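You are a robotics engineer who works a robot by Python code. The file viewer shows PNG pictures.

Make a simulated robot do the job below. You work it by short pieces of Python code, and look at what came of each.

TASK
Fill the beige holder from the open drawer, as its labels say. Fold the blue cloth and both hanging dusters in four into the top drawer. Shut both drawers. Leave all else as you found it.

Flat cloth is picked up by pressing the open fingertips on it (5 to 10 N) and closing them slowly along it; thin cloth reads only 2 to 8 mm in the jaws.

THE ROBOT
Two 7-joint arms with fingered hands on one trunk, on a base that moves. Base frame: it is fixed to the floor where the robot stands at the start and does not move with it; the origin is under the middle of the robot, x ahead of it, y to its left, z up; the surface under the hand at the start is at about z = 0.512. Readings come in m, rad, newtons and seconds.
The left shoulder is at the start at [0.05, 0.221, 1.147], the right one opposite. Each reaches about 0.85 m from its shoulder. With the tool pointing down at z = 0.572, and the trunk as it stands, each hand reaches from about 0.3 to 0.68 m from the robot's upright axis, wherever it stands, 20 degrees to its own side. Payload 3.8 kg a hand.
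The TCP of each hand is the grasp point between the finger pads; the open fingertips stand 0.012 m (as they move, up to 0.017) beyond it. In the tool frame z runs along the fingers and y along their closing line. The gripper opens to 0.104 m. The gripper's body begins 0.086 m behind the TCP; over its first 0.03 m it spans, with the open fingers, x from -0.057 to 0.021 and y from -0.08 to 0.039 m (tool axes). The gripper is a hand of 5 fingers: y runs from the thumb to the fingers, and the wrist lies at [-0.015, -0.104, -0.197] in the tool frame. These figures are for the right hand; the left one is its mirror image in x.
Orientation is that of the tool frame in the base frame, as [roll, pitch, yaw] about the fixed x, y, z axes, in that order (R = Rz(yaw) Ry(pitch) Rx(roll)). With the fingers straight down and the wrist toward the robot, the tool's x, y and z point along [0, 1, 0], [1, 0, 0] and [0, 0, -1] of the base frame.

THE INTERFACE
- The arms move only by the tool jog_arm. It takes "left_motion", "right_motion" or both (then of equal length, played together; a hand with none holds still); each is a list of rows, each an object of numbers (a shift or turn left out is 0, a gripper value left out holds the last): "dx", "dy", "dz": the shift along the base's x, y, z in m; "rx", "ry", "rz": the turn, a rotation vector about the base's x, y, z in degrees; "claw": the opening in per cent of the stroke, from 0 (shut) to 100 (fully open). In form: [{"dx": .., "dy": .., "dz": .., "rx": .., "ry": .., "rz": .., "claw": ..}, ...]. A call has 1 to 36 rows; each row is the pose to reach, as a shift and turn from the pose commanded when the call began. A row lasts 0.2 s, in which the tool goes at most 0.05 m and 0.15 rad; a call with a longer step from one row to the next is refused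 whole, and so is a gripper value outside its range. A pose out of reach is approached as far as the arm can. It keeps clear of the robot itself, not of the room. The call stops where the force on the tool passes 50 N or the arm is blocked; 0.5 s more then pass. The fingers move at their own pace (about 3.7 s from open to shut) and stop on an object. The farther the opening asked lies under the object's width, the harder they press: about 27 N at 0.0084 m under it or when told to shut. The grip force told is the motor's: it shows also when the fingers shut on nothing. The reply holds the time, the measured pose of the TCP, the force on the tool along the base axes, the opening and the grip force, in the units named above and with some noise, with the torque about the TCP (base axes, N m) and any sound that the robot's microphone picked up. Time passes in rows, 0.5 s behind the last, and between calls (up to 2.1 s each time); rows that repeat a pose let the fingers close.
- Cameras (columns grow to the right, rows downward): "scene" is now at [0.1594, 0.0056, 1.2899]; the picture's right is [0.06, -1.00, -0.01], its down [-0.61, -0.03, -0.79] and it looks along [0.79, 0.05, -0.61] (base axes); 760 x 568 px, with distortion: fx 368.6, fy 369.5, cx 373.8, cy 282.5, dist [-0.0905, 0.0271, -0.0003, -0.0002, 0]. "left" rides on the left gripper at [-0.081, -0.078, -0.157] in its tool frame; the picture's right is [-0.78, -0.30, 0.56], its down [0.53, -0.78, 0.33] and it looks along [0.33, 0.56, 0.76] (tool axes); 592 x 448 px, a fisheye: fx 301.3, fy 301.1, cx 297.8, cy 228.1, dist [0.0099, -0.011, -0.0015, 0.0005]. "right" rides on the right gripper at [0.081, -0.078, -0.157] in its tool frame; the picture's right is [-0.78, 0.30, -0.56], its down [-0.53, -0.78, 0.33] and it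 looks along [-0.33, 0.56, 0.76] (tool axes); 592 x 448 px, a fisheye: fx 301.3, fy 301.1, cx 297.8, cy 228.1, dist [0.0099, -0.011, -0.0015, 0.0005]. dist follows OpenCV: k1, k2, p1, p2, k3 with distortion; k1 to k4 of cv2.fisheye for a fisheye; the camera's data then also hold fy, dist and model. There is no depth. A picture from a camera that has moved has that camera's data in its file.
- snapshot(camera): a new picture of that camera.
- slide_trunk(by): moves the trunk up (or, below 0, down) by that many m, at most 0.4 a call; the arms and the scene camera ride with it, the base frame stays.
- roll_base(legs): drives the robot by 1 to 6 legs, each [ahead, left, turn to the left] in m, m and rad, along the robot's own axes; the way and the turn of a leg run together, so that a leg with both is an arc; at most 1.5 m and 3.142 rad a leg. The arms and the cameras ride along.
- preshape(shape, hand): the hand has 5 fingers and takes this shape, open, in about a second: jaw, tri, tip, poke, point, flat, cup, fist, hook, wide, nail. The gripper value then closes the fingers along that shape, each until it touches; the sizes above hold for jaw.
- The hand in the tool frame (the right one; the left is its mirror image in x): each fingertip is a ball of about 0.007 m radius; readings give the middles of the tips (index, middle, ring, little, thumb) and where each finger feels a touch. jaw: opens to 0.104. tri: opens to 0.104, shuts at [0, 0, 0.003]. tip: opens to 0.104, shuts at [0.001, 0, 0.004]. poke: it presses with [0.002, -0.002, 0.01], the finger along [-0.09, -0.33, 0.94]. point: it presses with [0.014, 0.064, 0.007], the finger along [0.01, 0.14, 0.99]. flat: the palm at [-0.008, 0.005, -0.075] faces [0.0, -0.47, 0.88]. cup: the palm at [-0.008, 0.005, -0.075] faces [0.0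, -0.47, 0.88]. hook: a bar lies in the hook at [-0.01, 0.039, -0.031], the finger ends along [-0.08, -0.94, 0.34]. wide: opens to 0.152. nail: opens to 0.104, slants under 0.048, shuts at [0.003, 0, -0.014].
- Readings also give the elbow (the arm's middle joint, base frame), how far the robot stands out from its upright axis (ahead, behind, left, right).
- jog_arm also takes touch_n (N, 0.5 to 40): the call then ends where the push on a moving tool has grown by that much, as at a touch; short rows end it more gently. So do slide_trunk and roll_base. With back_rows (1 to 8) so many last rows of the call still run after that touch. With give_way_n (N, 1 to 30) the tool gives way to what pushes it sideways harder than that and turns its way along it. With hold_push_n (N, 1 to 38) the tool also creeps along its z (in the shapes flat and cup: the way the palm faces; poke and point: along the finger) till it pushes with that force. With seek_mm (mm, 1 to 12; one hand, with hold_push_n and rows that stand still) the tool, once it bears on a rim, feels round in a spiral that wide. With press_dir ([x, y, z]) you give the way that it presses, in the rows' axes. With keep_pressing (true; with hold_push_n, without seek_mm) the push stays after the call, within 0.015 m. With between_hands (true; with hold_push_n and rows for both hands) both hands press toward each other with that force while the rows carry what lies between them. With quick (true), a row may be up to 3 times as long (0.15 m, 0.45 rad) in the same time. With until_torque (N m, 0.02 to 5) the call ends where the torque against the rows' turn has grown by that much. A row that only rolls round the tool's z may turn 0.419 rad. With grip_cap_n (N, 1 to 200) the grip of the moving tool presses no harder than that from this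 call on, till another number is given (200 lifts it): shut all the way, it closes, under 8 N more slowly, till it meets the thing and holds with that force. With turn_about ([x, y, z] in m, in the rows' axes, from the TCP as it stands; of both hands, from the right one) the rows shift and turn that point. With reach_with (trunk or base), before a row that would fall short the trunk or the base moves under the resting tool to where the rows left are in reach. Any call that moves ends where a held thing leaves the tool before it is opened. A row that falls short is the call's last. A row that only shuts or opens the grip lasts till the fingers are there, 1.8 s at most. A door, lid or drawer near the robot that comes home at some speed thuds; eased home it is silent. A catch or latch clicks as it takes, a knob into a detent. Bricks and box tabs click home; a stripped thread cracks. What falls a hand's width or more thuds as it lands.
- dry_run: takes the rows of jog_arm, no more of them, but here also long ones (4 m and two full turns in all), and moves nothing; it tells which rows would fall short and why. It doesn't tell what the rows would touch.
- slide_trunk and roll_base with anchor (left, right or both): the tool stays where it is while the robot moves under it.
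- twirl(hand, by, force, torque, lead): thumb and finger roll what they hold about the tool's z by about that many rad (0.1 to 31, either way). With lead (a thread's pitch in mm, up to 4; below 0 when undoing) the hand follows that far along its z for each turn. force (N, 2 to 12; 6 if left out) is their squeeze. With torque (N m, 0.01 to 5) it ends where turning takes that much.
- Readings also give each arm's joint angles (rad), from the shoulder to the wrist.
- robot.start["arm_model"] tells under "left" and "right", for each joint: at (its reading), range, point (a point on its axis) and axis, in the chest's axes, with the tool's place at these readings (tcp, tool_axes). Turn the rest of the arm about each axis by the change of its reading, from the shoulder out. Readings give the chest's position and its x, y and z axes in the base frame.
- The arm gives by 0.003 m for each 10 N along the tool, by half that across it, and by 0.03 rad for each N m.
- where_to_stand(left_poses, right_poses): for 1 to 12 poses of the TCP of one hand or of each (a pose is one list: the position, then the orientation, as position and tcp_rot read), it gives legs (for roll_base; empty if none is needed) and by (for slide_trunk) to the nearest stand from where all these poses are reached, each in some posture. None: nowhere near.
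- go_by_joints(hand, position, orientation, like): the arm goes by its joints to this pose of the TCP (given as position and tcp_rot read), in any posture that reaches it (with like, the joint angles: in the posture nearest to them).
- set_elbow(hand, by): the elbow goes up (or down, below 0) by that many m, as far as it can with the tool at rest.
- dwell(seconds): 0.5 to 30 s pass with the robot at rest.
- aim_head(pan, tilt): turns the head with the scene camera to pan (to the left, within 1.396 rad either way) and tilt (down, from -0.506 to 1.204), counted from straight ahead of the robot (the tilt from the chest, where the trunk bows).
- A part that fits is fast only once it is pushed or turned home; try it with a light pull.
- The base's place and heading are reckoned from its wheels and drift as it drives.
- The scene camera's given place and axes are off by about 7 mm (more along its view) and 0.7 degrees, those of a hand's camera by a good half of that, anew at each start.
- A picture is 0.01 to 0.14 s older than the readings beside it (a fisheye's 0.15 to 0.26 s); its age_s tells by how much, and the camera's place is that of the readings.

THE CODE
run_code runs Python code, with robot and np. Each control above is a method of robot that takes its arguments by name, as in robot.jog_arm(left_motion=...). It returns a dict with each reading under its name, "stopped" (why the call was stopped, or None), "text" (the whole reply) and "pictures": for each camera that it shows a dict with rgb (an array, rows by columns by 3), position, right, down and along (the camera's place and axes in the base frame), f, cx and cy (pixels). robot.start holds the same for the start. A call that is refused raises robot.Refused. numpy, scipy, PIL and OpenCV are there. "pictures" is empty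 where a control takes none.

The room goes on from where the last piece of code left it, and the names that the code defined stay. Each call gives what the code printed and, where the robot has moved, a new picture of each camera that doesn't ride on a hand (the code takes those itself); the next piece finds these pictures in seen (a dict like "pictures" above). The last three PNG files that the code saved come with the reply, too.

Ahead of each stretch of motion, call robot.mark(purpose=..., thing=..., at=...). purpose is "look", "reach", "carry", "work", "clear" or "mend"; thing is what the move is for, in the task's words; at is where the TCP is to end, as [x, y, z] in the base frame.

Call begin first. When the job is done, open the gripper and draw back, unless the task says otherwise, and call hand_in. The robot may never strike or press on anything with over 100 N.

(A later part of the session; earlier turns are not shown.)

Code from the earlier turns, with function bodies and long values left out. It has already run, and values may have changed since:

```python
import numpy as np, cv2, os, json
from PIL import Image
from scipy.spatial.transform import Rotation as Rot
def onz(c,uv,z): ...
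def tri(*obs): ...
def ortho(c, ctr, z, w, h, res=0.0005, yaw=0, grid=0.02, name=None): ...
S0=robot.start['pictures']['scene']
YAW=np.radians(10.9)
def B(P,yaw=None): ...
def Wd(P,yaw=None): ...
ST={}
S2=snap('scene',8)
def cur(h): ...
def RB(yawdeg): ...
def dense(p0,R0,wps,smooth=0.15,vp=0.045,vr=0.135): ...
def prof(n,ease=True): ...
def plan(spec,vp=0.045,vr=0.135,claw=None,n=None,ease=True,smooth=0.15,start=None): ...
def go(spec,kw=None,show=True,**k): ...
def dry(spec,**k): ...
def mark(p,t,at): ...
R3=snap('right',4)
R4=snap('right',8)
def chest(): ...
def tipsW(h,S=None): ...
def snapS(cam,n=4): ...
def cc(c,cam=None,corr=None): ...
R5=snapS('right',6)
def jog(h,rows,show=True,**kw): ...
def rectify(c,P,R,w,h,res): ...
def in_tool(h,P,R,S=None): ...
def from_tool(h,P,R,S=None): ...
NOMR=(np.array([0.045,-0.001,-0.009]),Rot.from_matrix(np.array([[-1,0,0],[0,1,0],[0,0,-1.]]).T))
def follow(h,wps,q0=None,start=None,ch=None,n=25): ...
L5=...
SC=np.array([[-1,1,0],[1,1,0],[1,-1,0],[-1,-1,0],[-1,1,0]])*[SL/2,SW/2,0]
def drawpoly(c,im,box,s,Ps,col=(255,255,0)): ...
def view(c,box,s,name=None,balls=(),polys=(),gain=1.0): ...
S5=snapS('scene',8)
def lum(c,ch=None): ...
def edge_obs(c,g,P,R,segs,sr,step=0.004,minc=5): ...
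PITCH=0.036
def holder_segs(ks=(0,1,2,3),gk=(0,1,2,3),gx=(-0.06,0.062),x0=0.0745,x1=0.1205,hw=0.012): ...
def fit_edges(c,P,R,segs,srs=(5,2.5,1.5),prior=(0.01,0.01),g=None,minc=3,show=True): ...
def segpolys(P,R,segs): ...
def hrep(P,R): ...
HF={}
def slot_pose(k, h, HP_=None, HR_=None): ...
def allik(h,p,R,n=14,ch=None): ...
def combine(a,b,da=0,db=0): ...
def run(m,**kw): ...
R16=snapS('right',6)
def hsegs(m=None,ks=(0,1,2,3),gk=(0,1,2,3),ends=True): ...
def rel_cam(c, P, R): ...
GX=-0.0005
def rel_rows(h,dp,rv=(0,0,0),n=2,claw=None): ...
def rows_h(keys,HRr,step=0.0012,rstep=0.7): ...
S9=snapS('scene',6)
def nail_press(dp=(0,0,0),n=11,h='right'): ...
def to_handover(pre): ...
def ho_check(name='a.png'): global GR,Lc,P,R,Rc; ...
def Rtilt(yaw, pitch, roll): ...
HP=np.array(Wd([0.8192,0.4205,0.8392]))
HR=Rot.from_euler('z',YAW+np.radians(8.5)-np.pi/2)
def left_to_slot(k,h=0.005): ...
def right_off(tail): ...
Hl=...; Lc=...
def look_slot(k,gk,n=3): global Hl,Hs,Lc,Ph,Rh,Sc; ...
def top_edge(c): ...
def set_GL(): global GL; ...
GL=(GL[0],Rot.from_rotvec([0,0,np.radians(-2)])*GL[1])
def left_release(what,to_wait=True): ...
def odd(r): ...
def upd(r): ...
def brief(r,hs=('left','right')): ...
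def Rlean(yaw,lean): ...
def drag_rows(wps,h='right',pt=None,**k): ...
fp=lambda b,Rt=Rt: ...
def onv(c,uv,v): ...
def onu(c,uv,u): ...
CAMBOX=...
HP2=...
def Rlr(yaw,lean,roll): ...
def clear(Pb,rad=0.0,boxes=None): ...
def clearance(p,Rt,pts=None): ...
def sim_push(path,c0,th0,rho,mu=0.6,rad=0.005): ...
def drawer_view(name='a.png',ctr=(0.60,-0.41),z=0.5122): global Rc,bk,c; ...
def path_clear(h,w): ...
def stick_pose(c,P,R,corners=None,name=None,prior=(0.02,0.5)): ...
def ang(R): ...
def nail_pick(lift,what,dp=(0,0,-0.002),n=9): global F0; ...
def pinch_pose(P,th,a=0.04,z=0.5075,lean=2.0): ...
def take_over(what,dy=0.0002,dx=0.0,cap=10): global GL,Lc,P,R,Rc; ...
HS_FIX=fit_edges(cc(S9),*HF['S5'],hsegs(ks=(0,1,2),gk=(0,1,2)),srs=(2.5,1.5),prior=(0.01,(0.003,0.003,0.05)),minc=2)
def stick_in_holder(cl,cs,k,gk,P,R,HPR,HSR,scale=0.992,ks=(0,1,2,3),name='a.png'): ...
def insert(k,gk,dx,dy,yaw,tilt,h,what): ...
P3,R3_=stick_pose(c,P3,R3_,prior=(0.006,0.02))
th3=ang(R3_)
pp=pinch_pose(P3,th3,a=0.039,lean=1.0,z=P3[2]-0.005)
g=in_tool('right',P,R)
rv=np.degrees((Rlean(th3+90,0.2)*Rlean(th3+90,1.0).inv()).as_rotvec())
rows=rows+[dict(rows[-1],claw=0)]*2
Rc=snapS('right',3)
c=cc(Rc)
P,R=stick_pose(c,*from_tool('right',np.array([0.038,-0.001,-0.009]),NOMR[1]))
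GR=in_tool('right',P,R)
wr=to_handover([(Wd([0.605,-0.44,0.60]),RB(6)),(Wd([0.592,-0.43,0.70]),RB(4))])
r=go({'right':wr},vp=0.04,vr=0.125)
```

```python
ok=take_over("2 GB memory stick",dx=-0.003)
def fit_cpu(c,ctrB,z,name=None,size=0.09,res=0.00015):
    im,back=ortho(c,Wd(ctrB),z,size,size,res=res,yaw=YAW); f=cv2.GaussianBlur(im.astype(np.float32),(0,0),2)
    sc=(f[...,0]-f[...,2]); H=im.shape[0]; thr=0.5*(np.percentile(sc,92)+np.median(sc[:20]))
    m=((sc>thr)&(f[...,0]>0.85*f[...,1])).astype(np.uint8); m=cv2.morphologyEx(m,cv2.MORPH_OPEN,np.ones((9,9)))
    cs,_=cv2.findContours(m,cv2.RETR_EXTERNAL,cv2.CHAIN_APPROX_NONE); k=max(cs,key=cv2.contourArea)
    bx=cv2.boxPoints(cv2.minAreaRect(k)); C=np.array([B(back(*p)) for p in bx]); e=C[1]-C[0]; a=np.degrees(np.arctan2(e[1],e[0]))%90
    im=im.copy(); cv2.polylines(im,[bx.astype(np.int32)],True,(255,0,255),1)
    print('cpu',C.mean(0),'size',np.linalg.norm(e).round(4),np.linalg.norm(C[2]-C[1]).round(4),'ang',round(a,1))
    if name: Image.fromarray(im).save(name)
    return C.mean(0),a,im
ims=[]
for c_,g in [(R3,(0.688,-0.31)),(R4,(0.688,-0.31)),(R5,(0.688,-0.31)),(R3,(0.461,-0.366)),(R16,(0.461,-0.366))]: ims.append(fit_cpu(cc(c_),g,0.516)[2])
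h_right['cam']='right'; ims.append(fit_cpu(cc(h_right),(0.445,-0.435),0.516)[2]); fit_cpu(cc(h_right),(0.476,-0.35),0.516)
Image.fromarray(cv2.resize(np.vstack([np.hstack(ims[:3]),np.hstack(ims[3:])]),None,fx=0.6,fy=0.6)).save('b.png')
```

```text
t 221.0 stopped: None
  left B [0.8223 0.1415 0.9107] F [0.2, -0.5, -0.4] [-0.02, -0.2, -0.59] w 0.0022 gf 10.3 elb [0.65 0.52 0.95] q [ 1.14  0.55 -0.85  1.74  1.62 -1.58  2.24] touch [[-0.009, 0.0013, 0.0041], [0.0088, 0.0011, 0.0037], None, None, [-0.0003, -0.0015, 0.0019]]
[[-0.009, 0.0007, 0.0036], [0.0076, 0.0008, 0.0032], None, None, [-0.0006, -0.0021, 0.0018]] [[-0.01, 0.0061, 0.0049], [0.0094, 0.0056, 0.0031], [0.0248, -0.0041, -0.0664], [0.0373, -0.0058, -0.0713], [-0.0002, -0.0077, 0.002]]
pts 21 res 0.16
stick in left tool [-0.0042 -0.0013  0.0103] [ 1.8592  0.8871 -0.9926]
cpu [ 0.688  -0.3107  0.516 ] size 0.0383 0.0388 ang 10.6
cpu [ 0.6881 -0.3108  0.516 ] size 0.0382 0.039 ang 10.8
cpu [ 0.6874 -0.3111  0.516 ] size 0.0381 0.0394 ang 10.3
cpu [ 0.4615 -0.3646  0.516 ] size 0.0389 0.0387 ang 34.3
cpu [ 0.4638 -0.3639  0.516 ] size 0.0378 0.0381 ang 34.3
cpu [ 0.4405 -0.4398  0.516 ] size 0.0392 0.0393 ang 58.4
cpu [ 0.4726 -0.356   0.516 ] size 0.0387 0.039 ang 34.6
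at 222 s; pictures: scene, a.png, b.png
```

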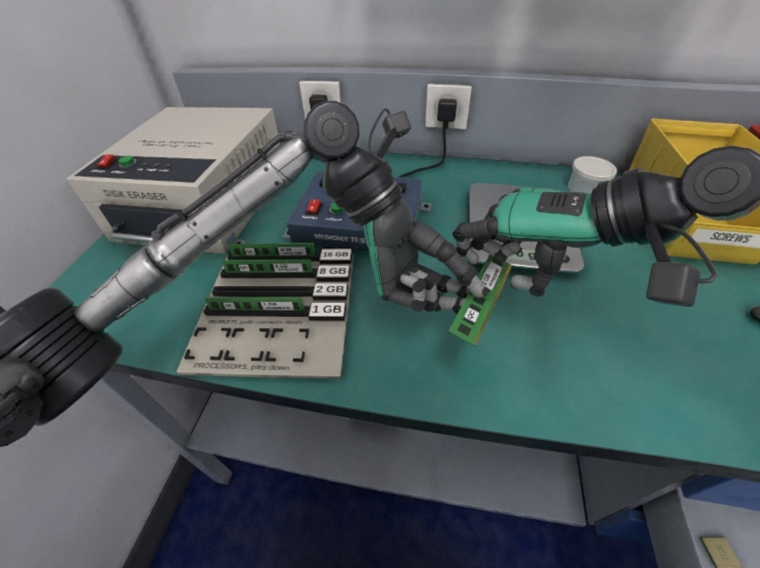

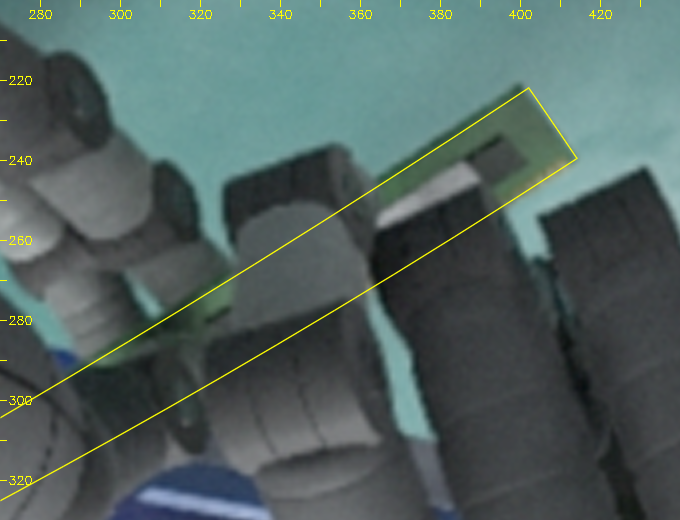

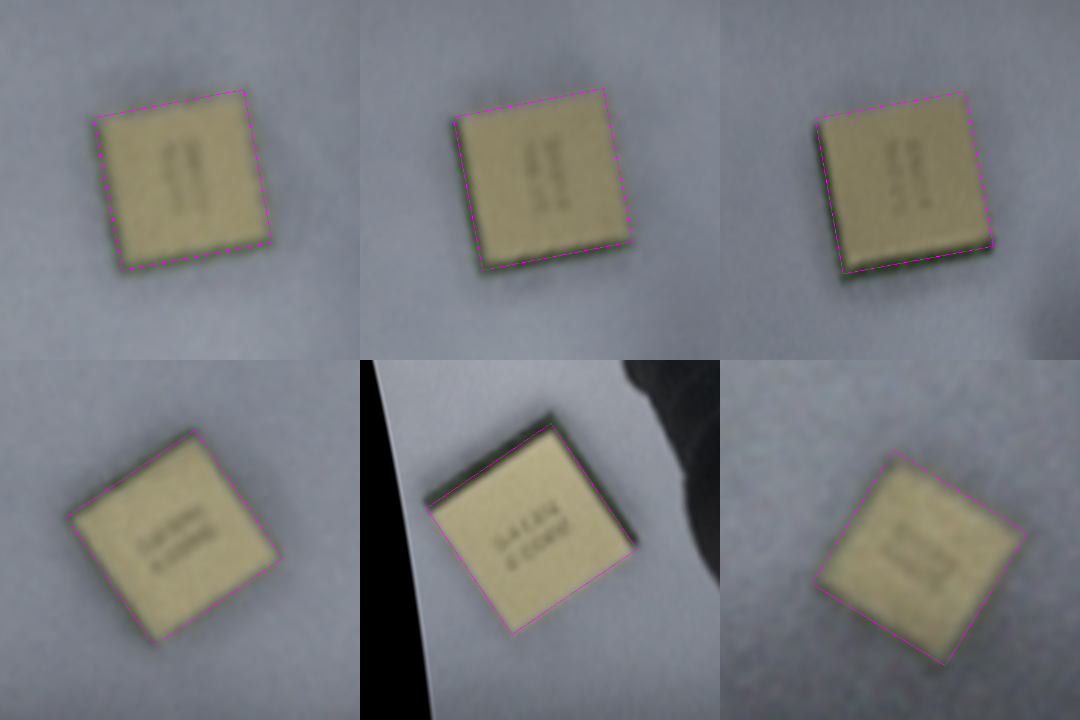

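```python
CPU={'A':((0.688,-0.3108),10.6),'B':((0.4625,-0.3643),34.3),'C':((0.4305,-0.448),58.4)}
wl=left_to_slot(1,h=0.004); wl[1]=(wl[2][0]+[0,0,0.042],wl[1][1]); wl[0]=(wl[0][0]+[0,0,0.015],wl[0][1])
PP,RR,_=dense(*cur('left'),wl); lo=9
for i in range(0,400,4):
    K=PP[i]+RR[i].apply(GL[0]+GL[1].apply(SC)); Kh=HR.inv().apply(K-HP); m_=(Kh[:,0]<0.075)&(np.abs(Kh[:,1]-PITCH)>0.015)
    if m_.any(): lo=min(lo,Kh[m_,2].min())
print('lowest stick corner over the other rows',lo)
RA=Rlean(10.6,0.3); wr=right_off([(Wd([0.595,-0.34,0.70]),RA),(Wd([0.607,-0.325,0.59]),RA),(Wd([0.645,-0.319,0.532]),RA)]); wr[2]=(Wd([0.60,-0.37,0.88]),RB(8))
print(follow('left',wl)[1:4],follow('right',wr,n=40)[:4],path_clear('right',wr))
m=combine(plan({'left':wl},n=20),plan({'right':wr},claw={'right':45}),da=2)
t=robot.dry_run(**m)['text']; print(t[:60])
if t.startswith('every') and lo>0.028:
    mark("carry","2 GB memory stick",wl[-1][0]); r=run(m); look_slot(1,(1,),n=5)
```

```text
lowest stick corner over the other rows 0.05198255682272024
(np.float64(2.342521689991476e-05), np.float64(0.21093444147799634), np.float64(0.9542365205904022)) (array([-0.2756,  0.2308,  0.705 ,  1.5409,  1.0981, -0.9758, -1.1611]), np.float64(5.20394243189135e-05), np.float64(0.22112060628823382), np.float64(0.8347821731256329)) [0.027 0.09  0.072]
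every row is in reach
left fingertips at the last pose, as n
t 227.8 stopped: None
  left B [0.8539 0.4313 0.8676] F [0.1, -0.3, 0.1]  w 0.0021 gf 10.5 elb [0.51 0.67 1.05] q [ 1.13  1.34 -0.99  2.26  0.84 -1.24  1.1 ] touch [[-0.009, 0.0007, 0.0037], [0.0092, 0.0014, 0.0038], None, None, [-0.0003, -0.0023, 0.0017]]
  right B [ 0.6453 -0.3202  0.5319] F [-1.1, -0.9, -0.1]  w 0.0477 gf 0.1 elb [ 0.32 -0.14  0.84] q [-0.29  0.25  0.69  1.54  1.12 -0.96 -1.15] touch None
 edges 132 res 0.13 [0.8198 0.4197 0.8347] [ 1.19 -1.97  8.46]
 edges 143 res 0.17 [0.809  0.4201 0.8426] [-0.7   0.32  9.45]
pts [6, 18] res 0.23
prior lower corners mm [[-67.6, -0.4, 8.9], [65.2, -0.8, 5.2]] rot [-0.97  1.63 -0.14]
fit lower corners mm [[-67.2, -0.5, 2.0], [64.5, -0.7, 3.5]] rot [-3.76 -0.62 -0.13]
at 228 s; pictures: scene, a.png
```

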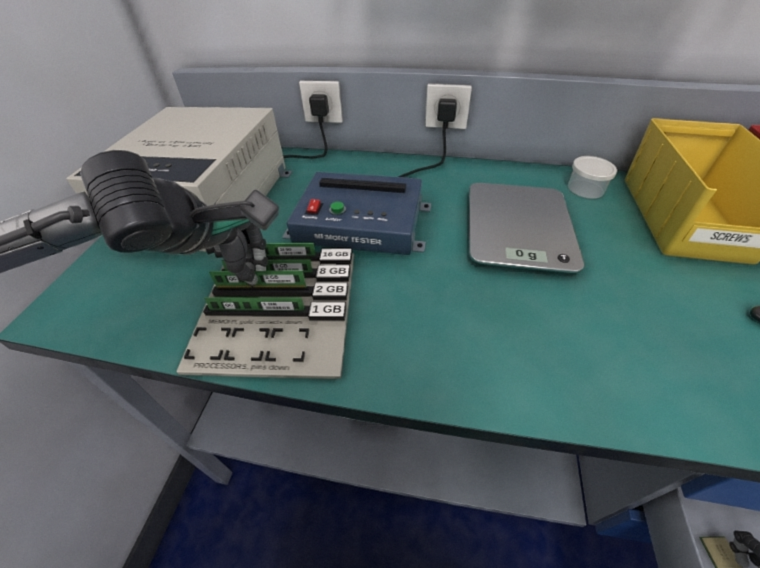

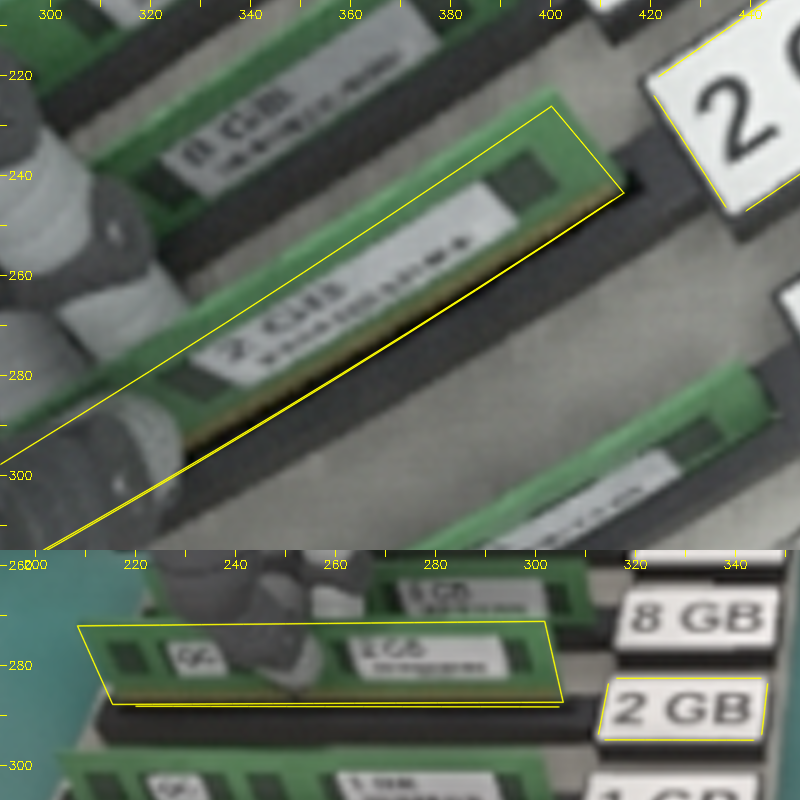

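```python
insert(1,(1,),0.0013,-0.0002,0.1,0.0,0.004,"2 GB memory stick")
```

```text
!! stopped in row 15 (left hand): the force on the tool changed by as much as was asked; the commanded pose now lies on the row's line, as far along as the tool got
t 231.5 stopped: stopped in row 15 (left hand): the force on the tool changed by as much as was asked; the 
  left B [0.8539 0.4298 0.8532] F [0.1, 0.2, 1.6]  w 0.0022 gf 10.1 elb [0.51 0.67 1.05] q [ 1.1   1.33 -1.01  2.26  0.8  -1.23  1.11] touch [[-0.0093, 0.0, 0.0042], [0.008, 0.0014, 0.0029], None, None, [-0.0007, -0.0022, 0.0018]]
15 sank 0.01440000000000008 expected 0.0143 [0.0, 0.0, 0.0]
 edges 122 res 0.09 [0.8195 0.42   0.8391] [0.76 0.09 8.4 ]
 edges 116 res 0.27 [0.8094 0.4201 0.8428] [-0.7   0.34  9.44]
pts [9, 18] res 0.28
prior lower corners mm [[-66.2, -0.9, -11.6], [66.6, -0.7, -11.6]] rot [-0.53 -0.03  0.11]
fit lower corners mm [[-66.5, -0.6, -11.3], [65.3, -0.6, -11.3]] rot [-2.42 -0.02  0.01]
at 231 s; pictures: scene, a.png
```

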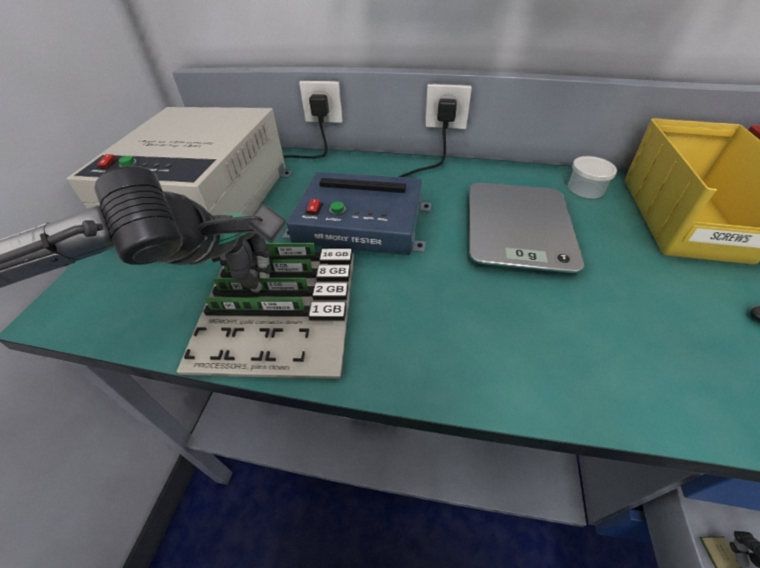

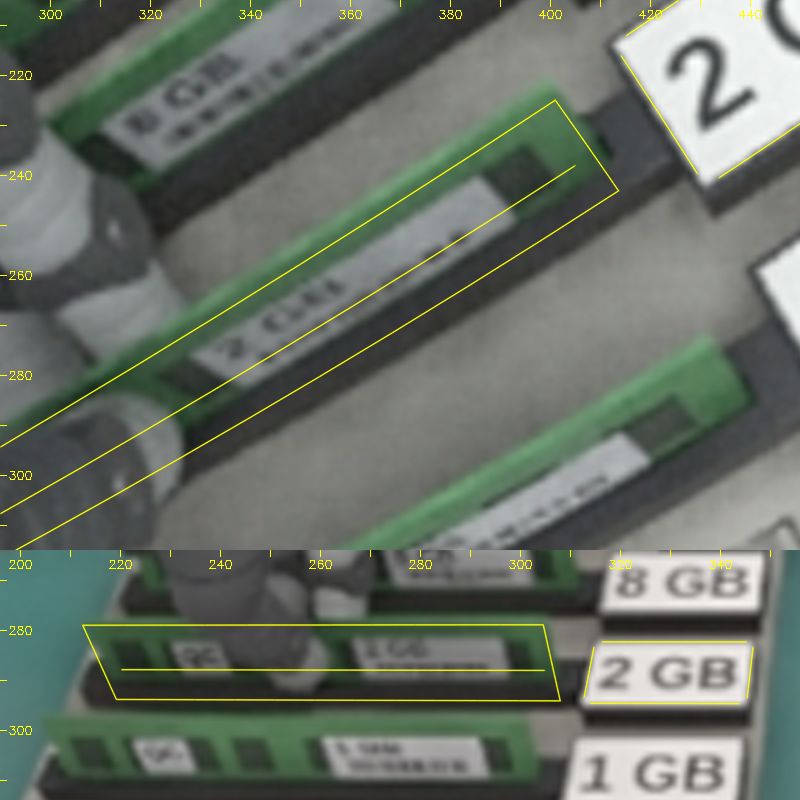

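```python
c5=cc(S5)
print('eraser bottom',B(onz(c5,[(110,240),(224,252),(284,176)],0.826)))
print('eraser top',[ (B(tri((S0,a),(S2,b))[0]).round(3),tri((S0,a),(S2,b))[1]) for a,b in [((67,217),(256,163)),((121,172),(324,91))]])
im=rectify(rel_cam(cc(L5),*HF['L5']),np.array([0.01,-0.052,-0.006]),Rot.identity(),0.18,0.07,0.0002)
im2=rectify(rel_cam(cc(S9),*HS_FIX),np.array([0.01,-0.052,-0.006]),Rot.identity(),0.18,0.07,0.0002)
im3=rectify(rel_cam(cc(Lc),*Hl),np.array([0.01,-0.052,-0.006]),Rot.identity(),0.18,0.07,0.0002)
Image.fromarray(np.vstack([im,im2,im3])).save('a.png')
p0,R0=cur('left'); wl=[(p0+[0,0,0.06],R0),(Wd([0.76,0.68,0.93]),RB(25))]
print(follow('left',wl)); dry({'left':wl})
for pb in [(0.761,0.459,0.822),(0.776,0.358,0.822)]:
    w=[(Wd([0.607,-0.325,0.59]),RA),(Wd([0.595,-0.34,0.70]),RA),(Wd([0.60,-0.36,0.875]),RB(12)),(Wd([0.76,-0.22,0.90]),RB(35)),(Wd([0.80,0.12,0.89]),RB(80)),(Wd([pb[0],pb[1]-0.03,0.88]),RB(98.5)),(Wd(pb),RB(98.5))]
    q,e,m,z,pts=follow('right',w,n=50); print(q.round(2),e,m,pts[3],pts[5])
```

```text
eraser bottom [[0.9209 0.7637 0.826 ]
 [0.9221 0.5316 0.826 ]
 [1.1588 0.5166 0.826 ]]
eraser top [(array([0.939, 0.55 , 0.944]), [0.0047, 0.0047]), (array([1.185, 0.529, 0.955]), [0.0054, 0.0054])]
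(array([ 1.2073,  2.0801, -1.071 ,  2.142 ,  1.3774, -0.8933,  0.722 ]), np.float64(8.980261676342816e-06), np.float64(0.21349105643551614), np.float64(1.0461473155953254), array([[0.4264, 0.3205, 1.0932],
       [0.4263, 0.3896, 1.0932],
       [0.3902, 0.466 , 1.1163],
       [0.3325, 0.657 , 1.1696],
       [0.4398, 0.674 , 1.1604],
       [0.659 , 0.6494, 1.1273],
       [0.689 , 0.6635, 1.0833]]))
9 rows: every row is in reach
left fingertips at the last pose, as now bent (base frame): [[0.628, 0.808, 0.926], [0.617, 0.822, 0.927], [0.599, 0.83, 0.996], [0.592, 0.839, 1.001], [0.611, 0.807, 0.928]]
[-1.1   2.52  1.18  2.16  1.77 -0.36 -0.3 ] 0.22961603355928387 0.04999999999999982 [ 0.6743 -0.201   1.1485] [0.7312 0.1083 1.0507]
[-1.1   2.52  1.15  2.09  1.9  -0.44 -0.48] 0.14604952837254612 0.04999999999999982 [ 0.6743 -0.2013  1.1475] [0.7538 0.1004 1.0422]
at 231 s; pictures: scene, a.png
```

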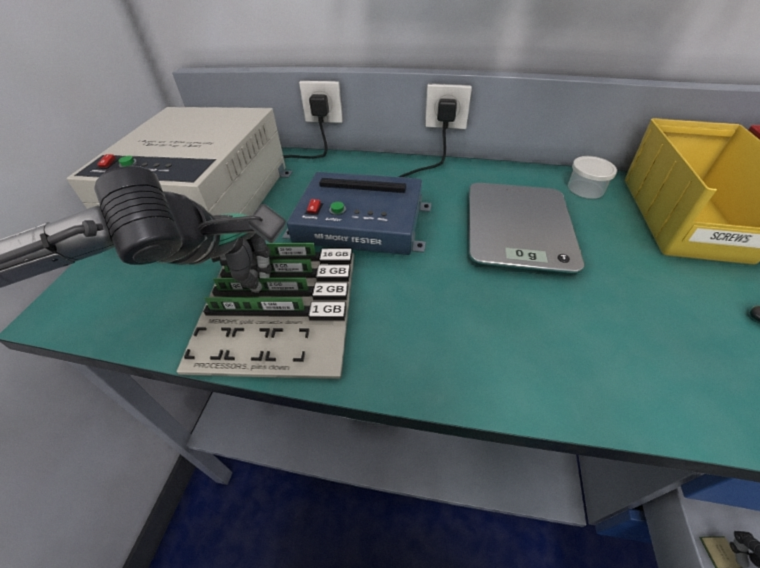

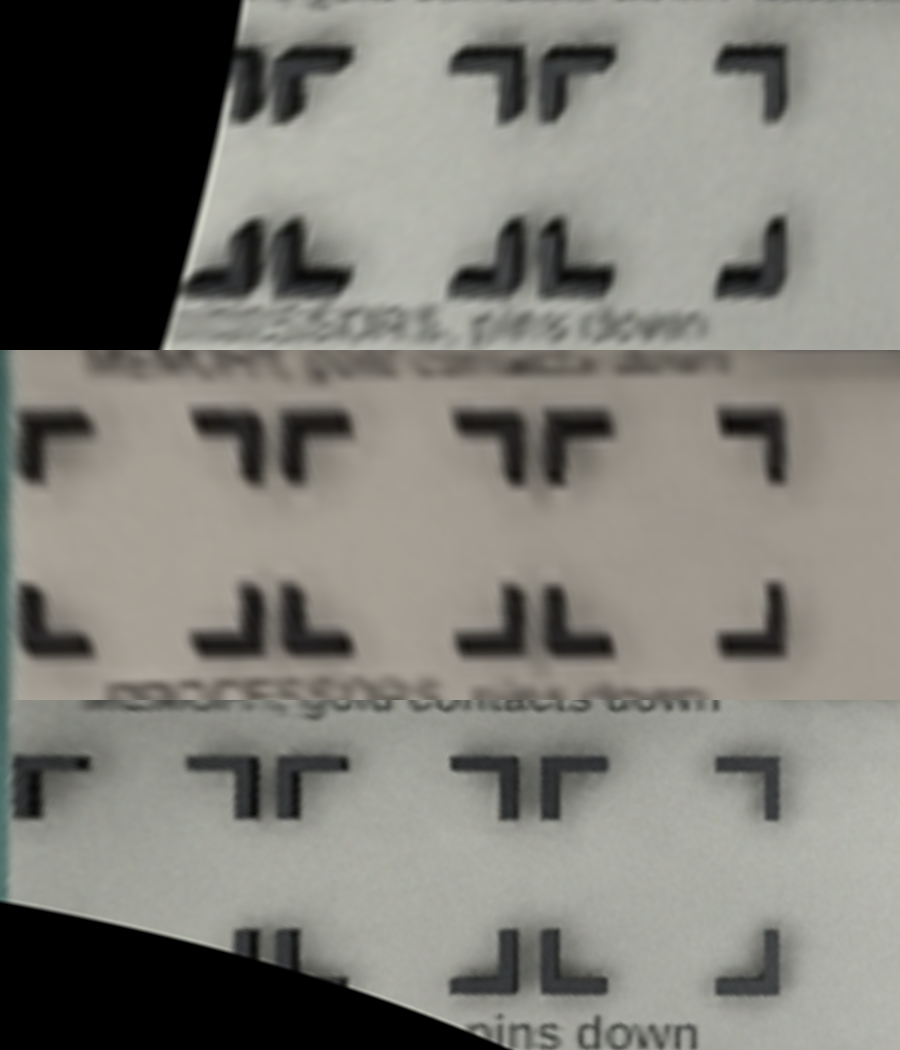

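```python
def chest_at(dhead,dB=(0,0),dz=0):
    cp,cR=chest(); x,y,h=ST['robot x, y, heading']; Rz=Rot.from_euler('z',np.radians(dhead)).as_matrix(); o=np.array([x,y,0])
    return o+Wd([dB[0],dB[1],dz])+Rz@(cp-o),Rz@cR
def carry_path(pb,yw=98.5): return [(Wd([0.607,-0.325,0.59]),RA),(Wd([0.595,-0.34,0.70]),RA),(Wd([0.60,-0.36,0.875]),RB(12)),(Wd([0.80,-0.22,0.89]),RB(35)),(Wd([0.86,0.12,0.88]),RB(80)),(Wd([pb[0]+0.01,pb[1]-0.04,0.88]),RB(yw)),(Wd(pb),RB(yw))]
for x in allik('right',Wd((0.761,0.459,0.822)),RB(98.5),n=16)[:5]: print(x)
for dh,dB in [(20,(0,0)),(30,(0,0)),(40,(0,0)),(30,(-0.05,0)),(40,(-0.05,0.03)),(40,(-0.1,0.0))]:
    ch=chest_at(dh,dB); pa=(Wd([0.688,-0.311,0.505]),RA)
    q0,e0,m0,_,p0_=follow('right',[pa],ch=ch,n=6)
    q,e,m,z,pts=follow('right',carry_path((0.761,0.459,0.822)),q0=q0,start=pa,ch=ch,n=50)
    qb,eb,mb,_,pb_=follow('right',[(Wd([0.55,-0.35,0.62]),RB(40)),(Wd([0.4625,-0.364,0.505]),RB(124))],q0=q0,start=pa,ch=ch,n=20)
    print(dh,dB,'A',q0.round(1),round(e0,3),'| L',q.round(1),round(e,3),round(m,2),pts[3].round(2),'| B',qb.round(1),round(eb,3))
```

```text
(0.17, array([ 1.71, -0.24, -1.73,  1.14, -1.3 ,  0.82,  2.68]), array([0.7 , 0.04, 1.07]))
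(0.13, array([ 1.86, -0.27, -1.9 ,  1.14, -1.02,  0.69,  2.61]), array([0.7 , 0.05, 1.11]))
(0.07, array([ 1.16, -0.33, -1.07,  1.14,  1.03, -1.29, -0.53]), array([0.65, 0.07, 0.95]))
(0.05, array([ 1.12, -0.35, -1.02,  1.14,  0.97, -1.32, -0.55]), array([0.65, 0.07, 0.94]))
(0.05, array([ 1.12, -0.35, -1.02,  1.14, -2.17,  1.32,  2.59]), array([0.65, 0.07, 0.94]))
20 (0, 0) A [-0.4  0.2  0.9  1.4  1.3 -0.8 -1.3] 0.0 | L [-1.1  2.5  1.1  2.   1.7 -0.4 -0.1] 0.106 0.05 [ 0.78 -0.07  1.15] | B [-0.8  0.7  0.5  1.1  1.6 -1.4 -3. ] 0.017
30 (0, 0) A [-0.5  0.1  1.1  1.3  1.5 -0.8 -1.4] 0.0 | L [-1.1  2.5  1.1  1.9  1.6 -0.5  0.1] 0.041 0.05 [0.82 0.01 1.15] | B [-1.   0.6  0.4  1.   1.7 -1.3 -3. ] 0.047
40 (0, 0) A [-0.6  0.1  1.2  1.2  1.7 -0.9 -1.5] 0.0 | L [-1.1  2.4  1.1  1.9  1.5 -0.5  0.2] 0.0 0.05 [0.84 0.06 1.14] | B [-1.   0.4  0.5  1.   1.7 -1.2 -3. ] 0.073
30 (-0.05, 0) A [-0.4  0.2  1.   1.2  1.4 -0.8 -1.3] 0.0 | L [-1.1  2.5  1.1  1.8  1.8 -0.5 -0.2] 0.041 0.05 [0.77 0.01 1.15] | B [-0.9  0.6  0.4  1.   1.7 -1.3 -3. ] 0.034
40 (-0.05, 0.03) A [-0.5  0.2  1.2  0.9  1.6 -0.9 -1.5] 0.0 | L [-1.1  2.3  1.   1.9  1.7 -0.6 -0.1] 0.0 0.05 [0.79 0.05 1.13] | B [-1.   0.5  0.5  0.9  1.7 -1.3 -3. ] 0.076
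40 (-0.1, 0.0) A [-0.5  0.3  1.1  1.   1.5 -0.8 -1.4] 0.0 | L [-1.1  2.4  1.   1.6  2.  -0.6 -0.4] 0.0 0.05 [0.74 0.06 1.14] | B [-0.9  0.6  0.6  0.8  1.7 -1.4 -3. ] 0.047
at 231 s; pictures: none, as the robot has not moved
```

```python
p0,R0=cur('left'); wl=[(p0+[0,0,0.06],R0),(Wd([0.76,0.55,0.93]),RB(25))]
print(follow('left',wl)[:4])
Rc=snapS('right',4); c=cc(Rc); ctr,a,_=fit_cpu(c,CPU['A'][0],0.5155,name='a.png')
def cpu_pose(ctr,yw,z,lean=0.3,roll=0):
    Rt=Rlr(yw,lean,roll); p=Wd([ctr[0],ctr[1],z+0.0075])-Rt.apply([0.002,-0.001,-0.0075]); return p,Rt
pa=cpu_pose(ctr,a,0.5075); wr=[(pa[0]+Wd([-0.022,-0.004,0.010]),pa[1]),(pa[0]+[0,0,0.007],pa[1]),pa]
rl=[dict(dx=0.0,claw=12)]+plan({'left':wl},claw={'left':12})['left_motion']
m=combine({'left_motion':rl},plan({'right':wr},n=9)); print(robot.dry_run(**m)['text'][:40],path_clear('right',wr))
mark("reach","processor",pa[0]); r=run(m)
Rc=snapS('right',3); c=cc(Rc); ctr,a,_=fit_cpu(c,ctr[:2],0.5155); print(in_tool('right',Wd(ctr),Rot.identity())[0],r['right_fingertips'][0],r['right_fingertips'][4])
view(c,(200,150,400,380),3,'a.png',gain=1.2);
```

```text
(array([ 1.2175,  1.9256, -0.9513,  2.4477,  1.1736, -1.1722,  1.1529]), np.float64(0.00019766785873336385), np.float64(0.06561444697284413), np.float64(1.0461473155953254))
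cpu [ 0.6867 -0.3106  0.5155] size 0.0383 0.0394 ang 11.3
every row is in reach
left fingertips at [0.007 0.053 0.03 ]
t 233.6 stopped: None
  left B [0.76   0.5503 0.9297] F [0.0, -0.4, -0.2]  w 0.0141 gf 0.1 elb [0.37 0.67 1.15] q [ 1.21  1.94 -0.95  2.45  1.18 -1.15  1.15] touch None
  right B [ 0.6884 -0.3121  0.5074] F [-1.1, -0.8, -0.1]  w 0.0477 gf 0.0 elb [ 0.35 -0.15  0.83] q [-0.16  0.28  0.6   1.4   1.06 -0.9  -1.15] touch None
cpu [ 0.6866 -0.3098  0.5155] size 0.0376 0.0381 ang 10.6
[ 0.0026 -0.0013 -0.0081] [0.0007, 0.031, -0.0125] [0.002, -0.0312, -0.0139]
at 234 s; pictures: scene, a.png
```

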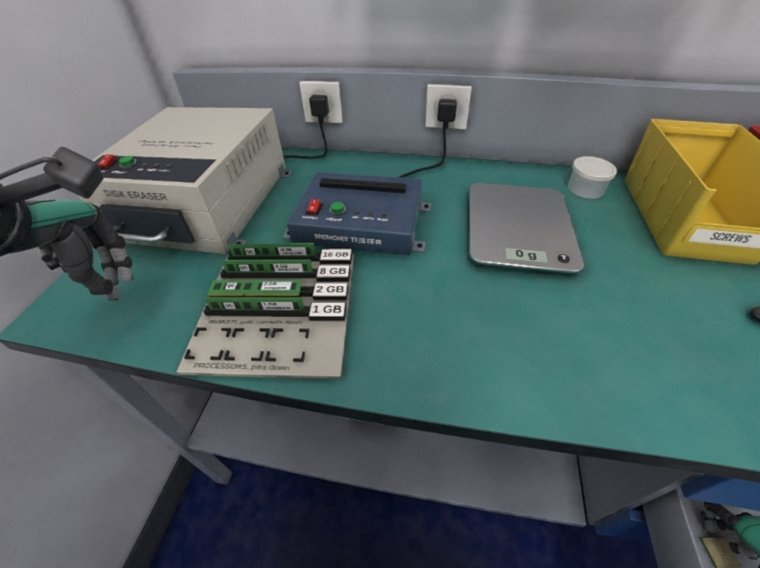

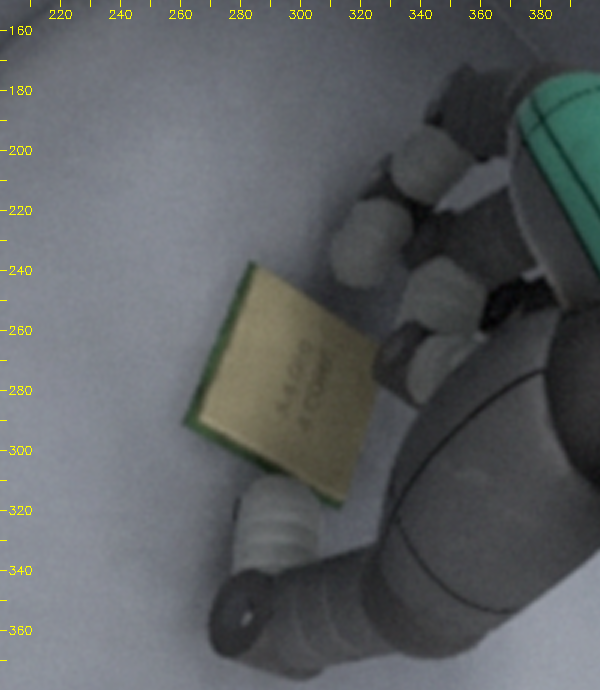

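```python
Sc=snapS('scene',10); Lc=snapS('left',4)
view(cc(Sc),(185,230,365,335),7,'a.png',gain=1.4); view(cc(Lc),(250,0,592,300),3,'b.png',gain=1.3);
```

```text
at 234 s; pictures: a.png, b.png
```

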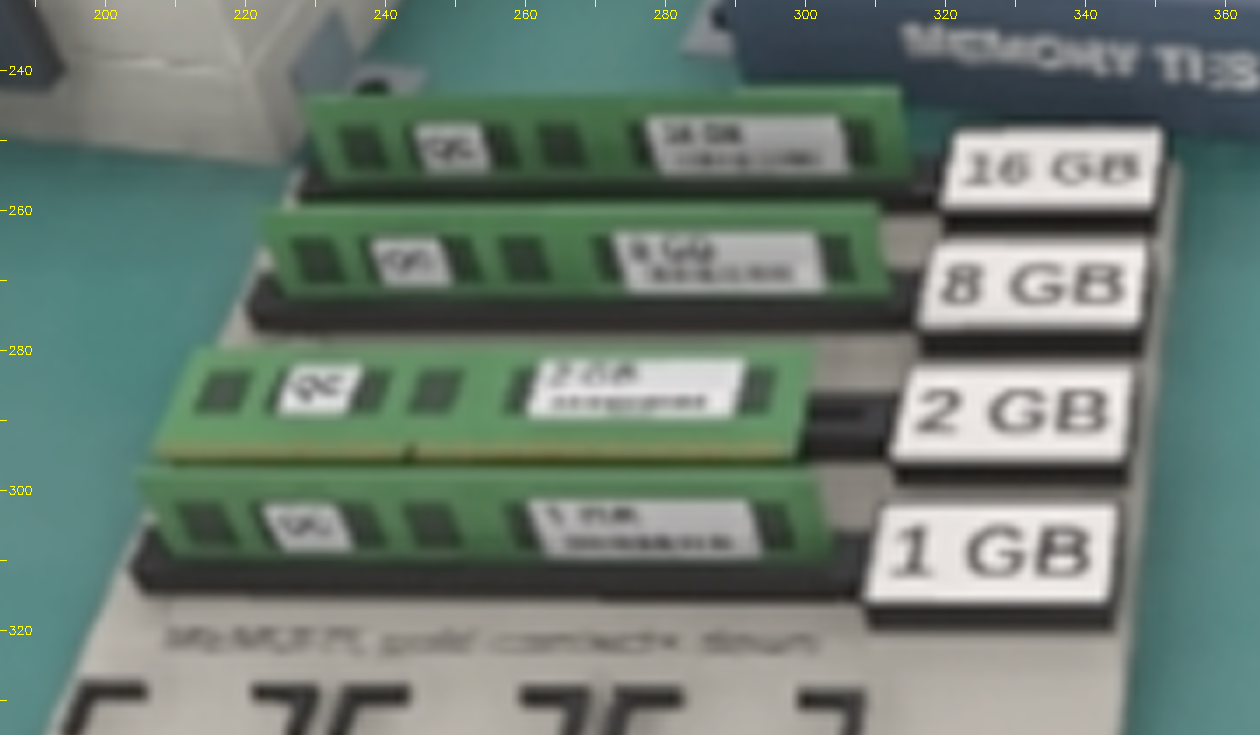

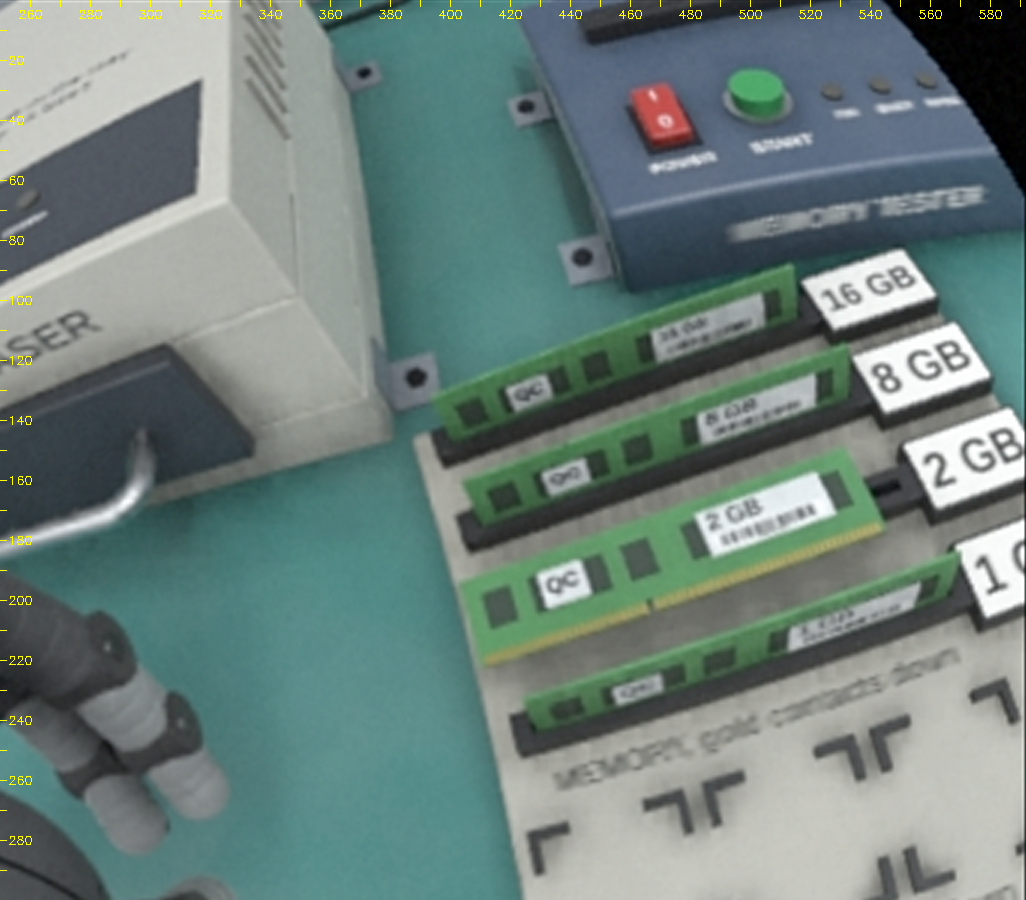

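```python
Hl2=fit_edges(cc(Lc),HP,HR,hsegs(gk=()),prior=(0.01,(0.001,0.001,0.02))); hrep(*Hl2)
for c_,H_ in ((cc(Lc),Hl2),(cc(Sc),HS_FIX)):
    a_=rel_cam(c_,*H_); Ph,Rh=stick_pose(a_,np.array([-0.009,0.035,0.002]),Rot.identity(),prior=(0.003,0.02)); print(Ph-[GX,PITCH,0],np.degrees(Rh.as_rotvec()))
ims=[rectify(rel_cam(c_,*H_),np.array([0.02,0.036,0.0016]),Rot.identity(),0.22,0.06,0.0002) for c_,H_ in ((cc(Lc),Hl2),(cc(Sc),HS_FIX))]
Image.fromarray(np.vstack(ims)).save('a.png')
POKEL=np.array([-0.002,0.002,0.0035]); RLP=Rlean(-81.5,33)
def hp(x,y,z): return HP+HR.apply([x,y,z])
fl=lambda P_,Rt=RLP:(P_-Rt.apply(POKEL),Rt)
wl=[fl(hp(-0.05,0.036,0.07)),fl(hp(-0.035,0.036,0.012)),fl(hp(0.025,0.036,0.008))]
q,e,m_,z,pts=follow('left',wl,n=30); print(q.round(2),e,m_,z,pts[3],pts[5]); dry({'left':wl})
MIR=np.array([-1,1,1]); H=HR.inv().apply(wl[1][0]+RLP.apply(np.vstack([HP2,CAMBOX[[0,7]]])*MIR)-HP); print(H.round(3).tolist())
```

```text
edges 88 res 0.09 [0.818  0.4211 0.8436] [ 0.02 -0.    8.11]
pts 24 res 0.07
[-0.0108  0.0013  0.    ] [ 0.7994 -0.2357  0.4901]
pts 23 res 0.13
[-0.0119  0.0006  0.0015] [ 1.6958 -0.4931 -0.1141]
[ 1.42  1.26 -1.52  1.53  2.79 -1.08 -1.72] 0.0001716098039997574 0.04999999999999982 1.054159338075989 [0.5366 0.6587 1.0542] [0.846  0.6001 0.9576]
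19 rows: every row is in reach
left fingertips at the last pose, as now bent (base frame): [[0.764, 0.544, 0.853], [0.781, 0.551, 0.853], [0.779, 0.602, 0.893], [0.788, 0.609, 0.897], [0.764, 0.57, 0.84]]
[[-0.034, 0.096, 0.071], [-0.08, 0.096, 0.041], [-0.053, 0.096, 0.112], [-0.092, 0.096, 0.133], [-0.053, 0.015, 0.112], [-0.092, 0.015, 0.133], [-0.093, 0.023, 0.02], [-0.202, -0.074, 0.113], [-0.199, -0.02, 0.102]]
at 234 s; pictures: scene, a.png
```

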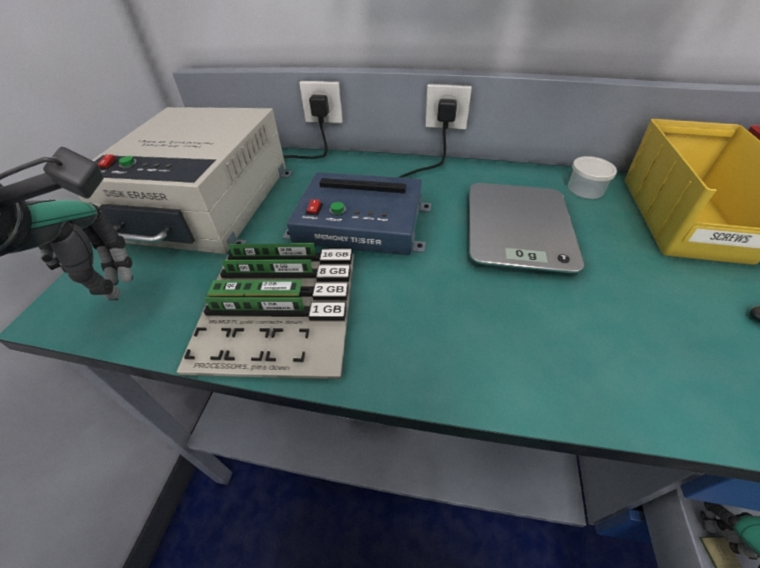

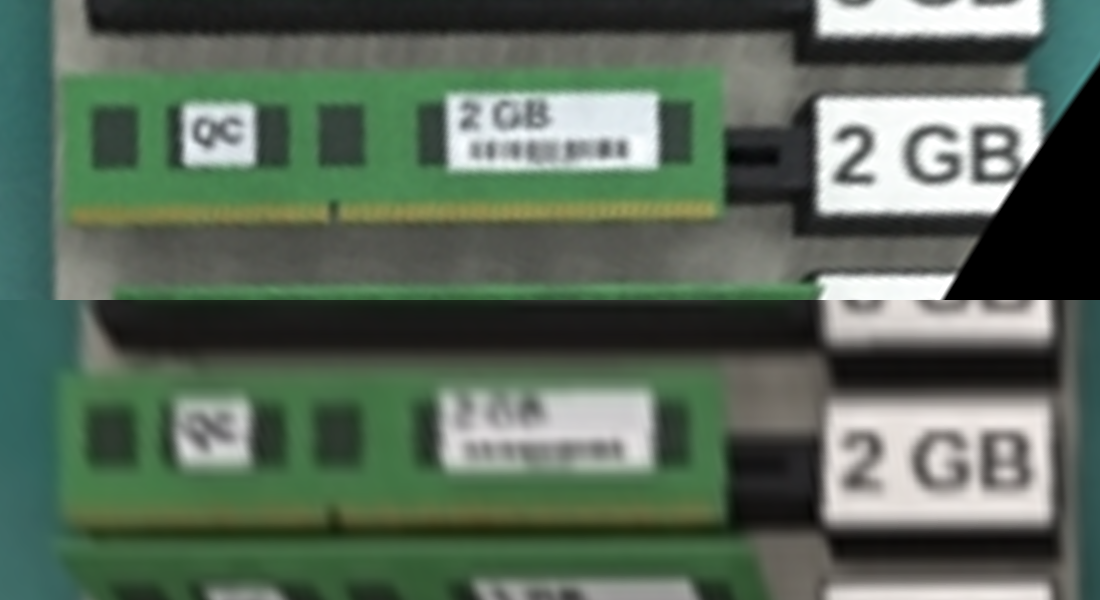

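```python
mark("mend","2 GB memory stick",hp(-0.03,0.037,0.008))
r=upd(robot.preshape(shape='poke',hand='left')); print(r['left_fingertips'])
wl=[fl(hp(-0.05,0.037,0.07)),fl(hp(-0.032,0.037,0.03)),fl(hp(-0.03,0.037,0.013))]
r=go({'left':wl},vp=0.035)
Lc=snapS('left',4); Sc=snapS('scene',5); c=cc(Lc)
Ps_,Rs_=stick_pose(c,hp(-0.0115,0.037,0.001),HR,prior=(0.005,0.02)); print('tip on stick',Rs_.inv().apply(tipsW('left')[0]-Ps_),HR.inv().apply(Ps_-HP))
a=view(c,(200,150,440,390),3,None,tipsW('left')[:1],[Ps_+Rs_.apply(SC)],gain=1.3); b=view(cc(Sc),(160,200,340,380),4,gain=1.3); Image.fromarray(np.hstack([a,b])).save('a.png')
```

```text
[[-0.0022, 0.0026, 0.0039], [0.0098, -0.0041, -0.0407], [0.0258, -0.0081, -0.049], [0.0381, -0.0093, -0.0549], [-0.0107, 0.0015, -0.039]]
t 239.4 stopped: None
  left B [0.8528 0.4588 0.8544] F [0.4, -0.2, 0.1]  w 0.0 gf 0.1 elb [0.52 0.66 1.06] q [ 1.49  1.32 -1.59  1.44  2.83 -1.21 -1.78] touch None
pts 19 res 0.2
tip on stick [-0.0213  0.0019  0.0108] [-0.0096  0.0354  0.0016]
at 239 s; pictures: scene, a.png
```

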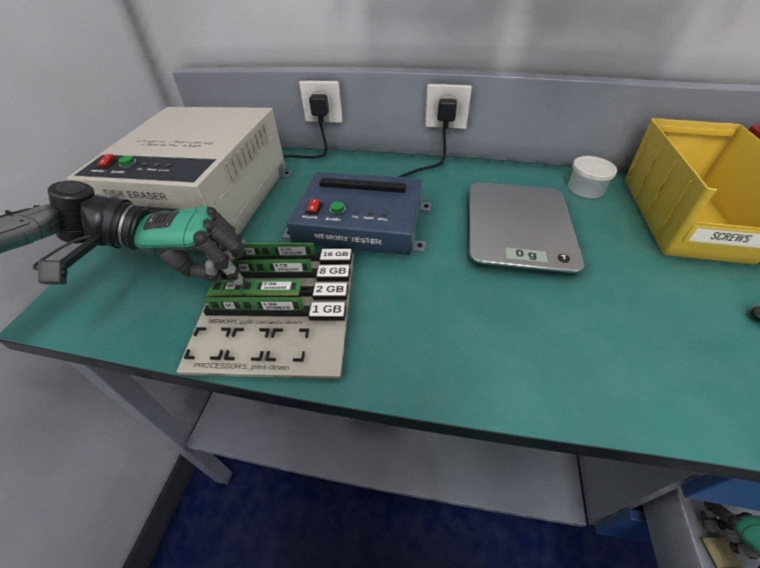

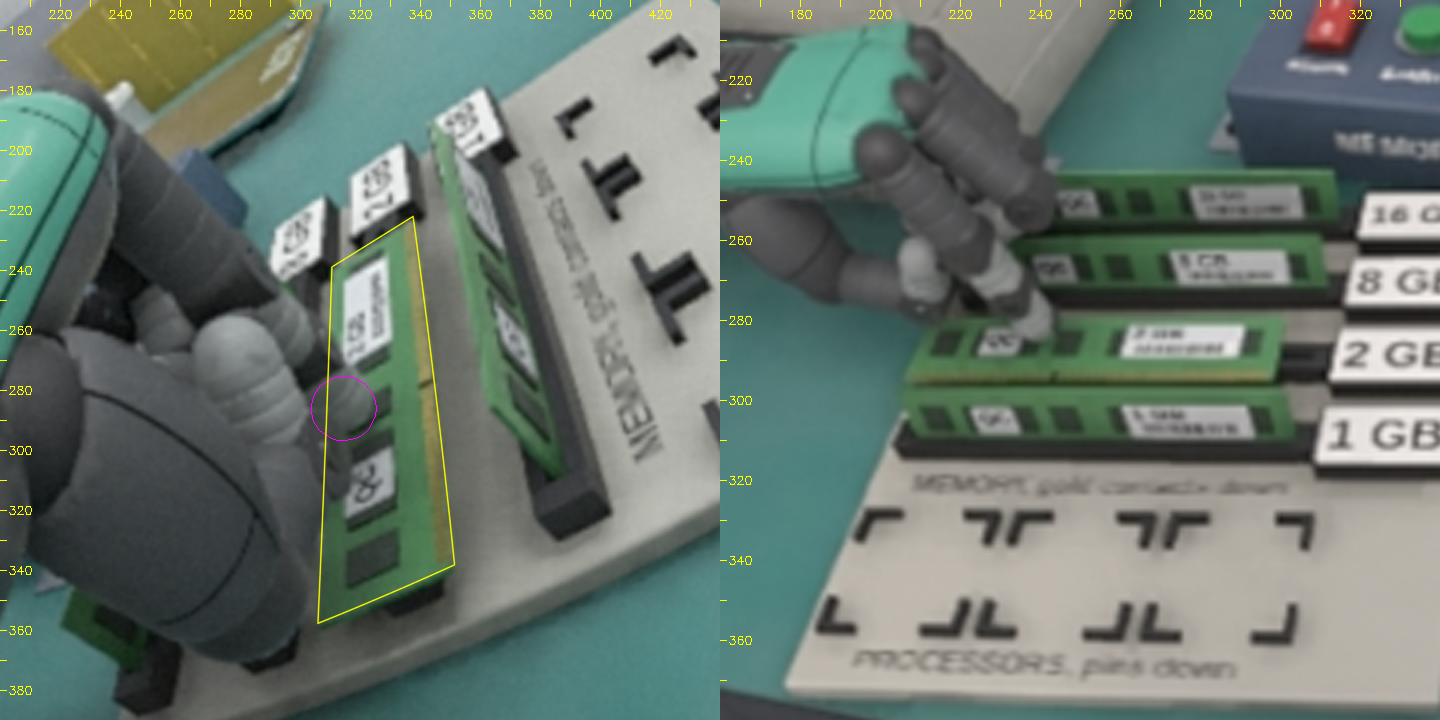

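```python
d0=HR.apply([0,-0.0027,-0.002]); rows=rel_rows('left',d0,n=1)*8
r=jog('left',rows,hold_push_n=2.5,press_dir=[0,0,-1])
if r.get('left_touch'):
    rows=[dict(zip(['dx','dy','dz'],map(float,HR.apply([0.066*f_,0,0])))) for f_ in prof(13)]
    r=jog('left',rows,hold_push_n=2.5,press_dir=[0,0,-1])
Lc=snapS('left',4); Sc=snapS('scene',5); c=cc(Lc)
a=view(c,(200,150,440,390),3,None,tipsW('left')[:1],gain=1.3); b=view(cc(Sc),(180,200,360,380),4,gain=1.3); Image.fromarray(np.hstack([a,b])).save('a.png')
```

```text
t 241.1 stopped: None
  left B [0.8501 0.4586 0.8485] F [0.3, -0.8, 3.1] [0.14, -0.6, 1.55] w 0.0 gf 0.1 elb [0.52 0.66 1.06] q [ 1.47  1.32 -1.59  1.44  2.84 -1.2  -1.79] touch [[-0.0022, -0.0034, 0.0075], None, None, None, None]
t 244.2 stopped: None
  left B [0.8592 0.3939 0.8476] F [-0.2, -0.2, 4.0]  w 0.0 gf 0.0 elb [0.54 0.66 1.06] q [ 1.45  1.26 -1.56  1.56  2.8  -1.04 -1.72] touch [[-0.0019, -0.0011, 0.0078], None, None, None, None]
at 244 s; pictures: scene, a.png
```

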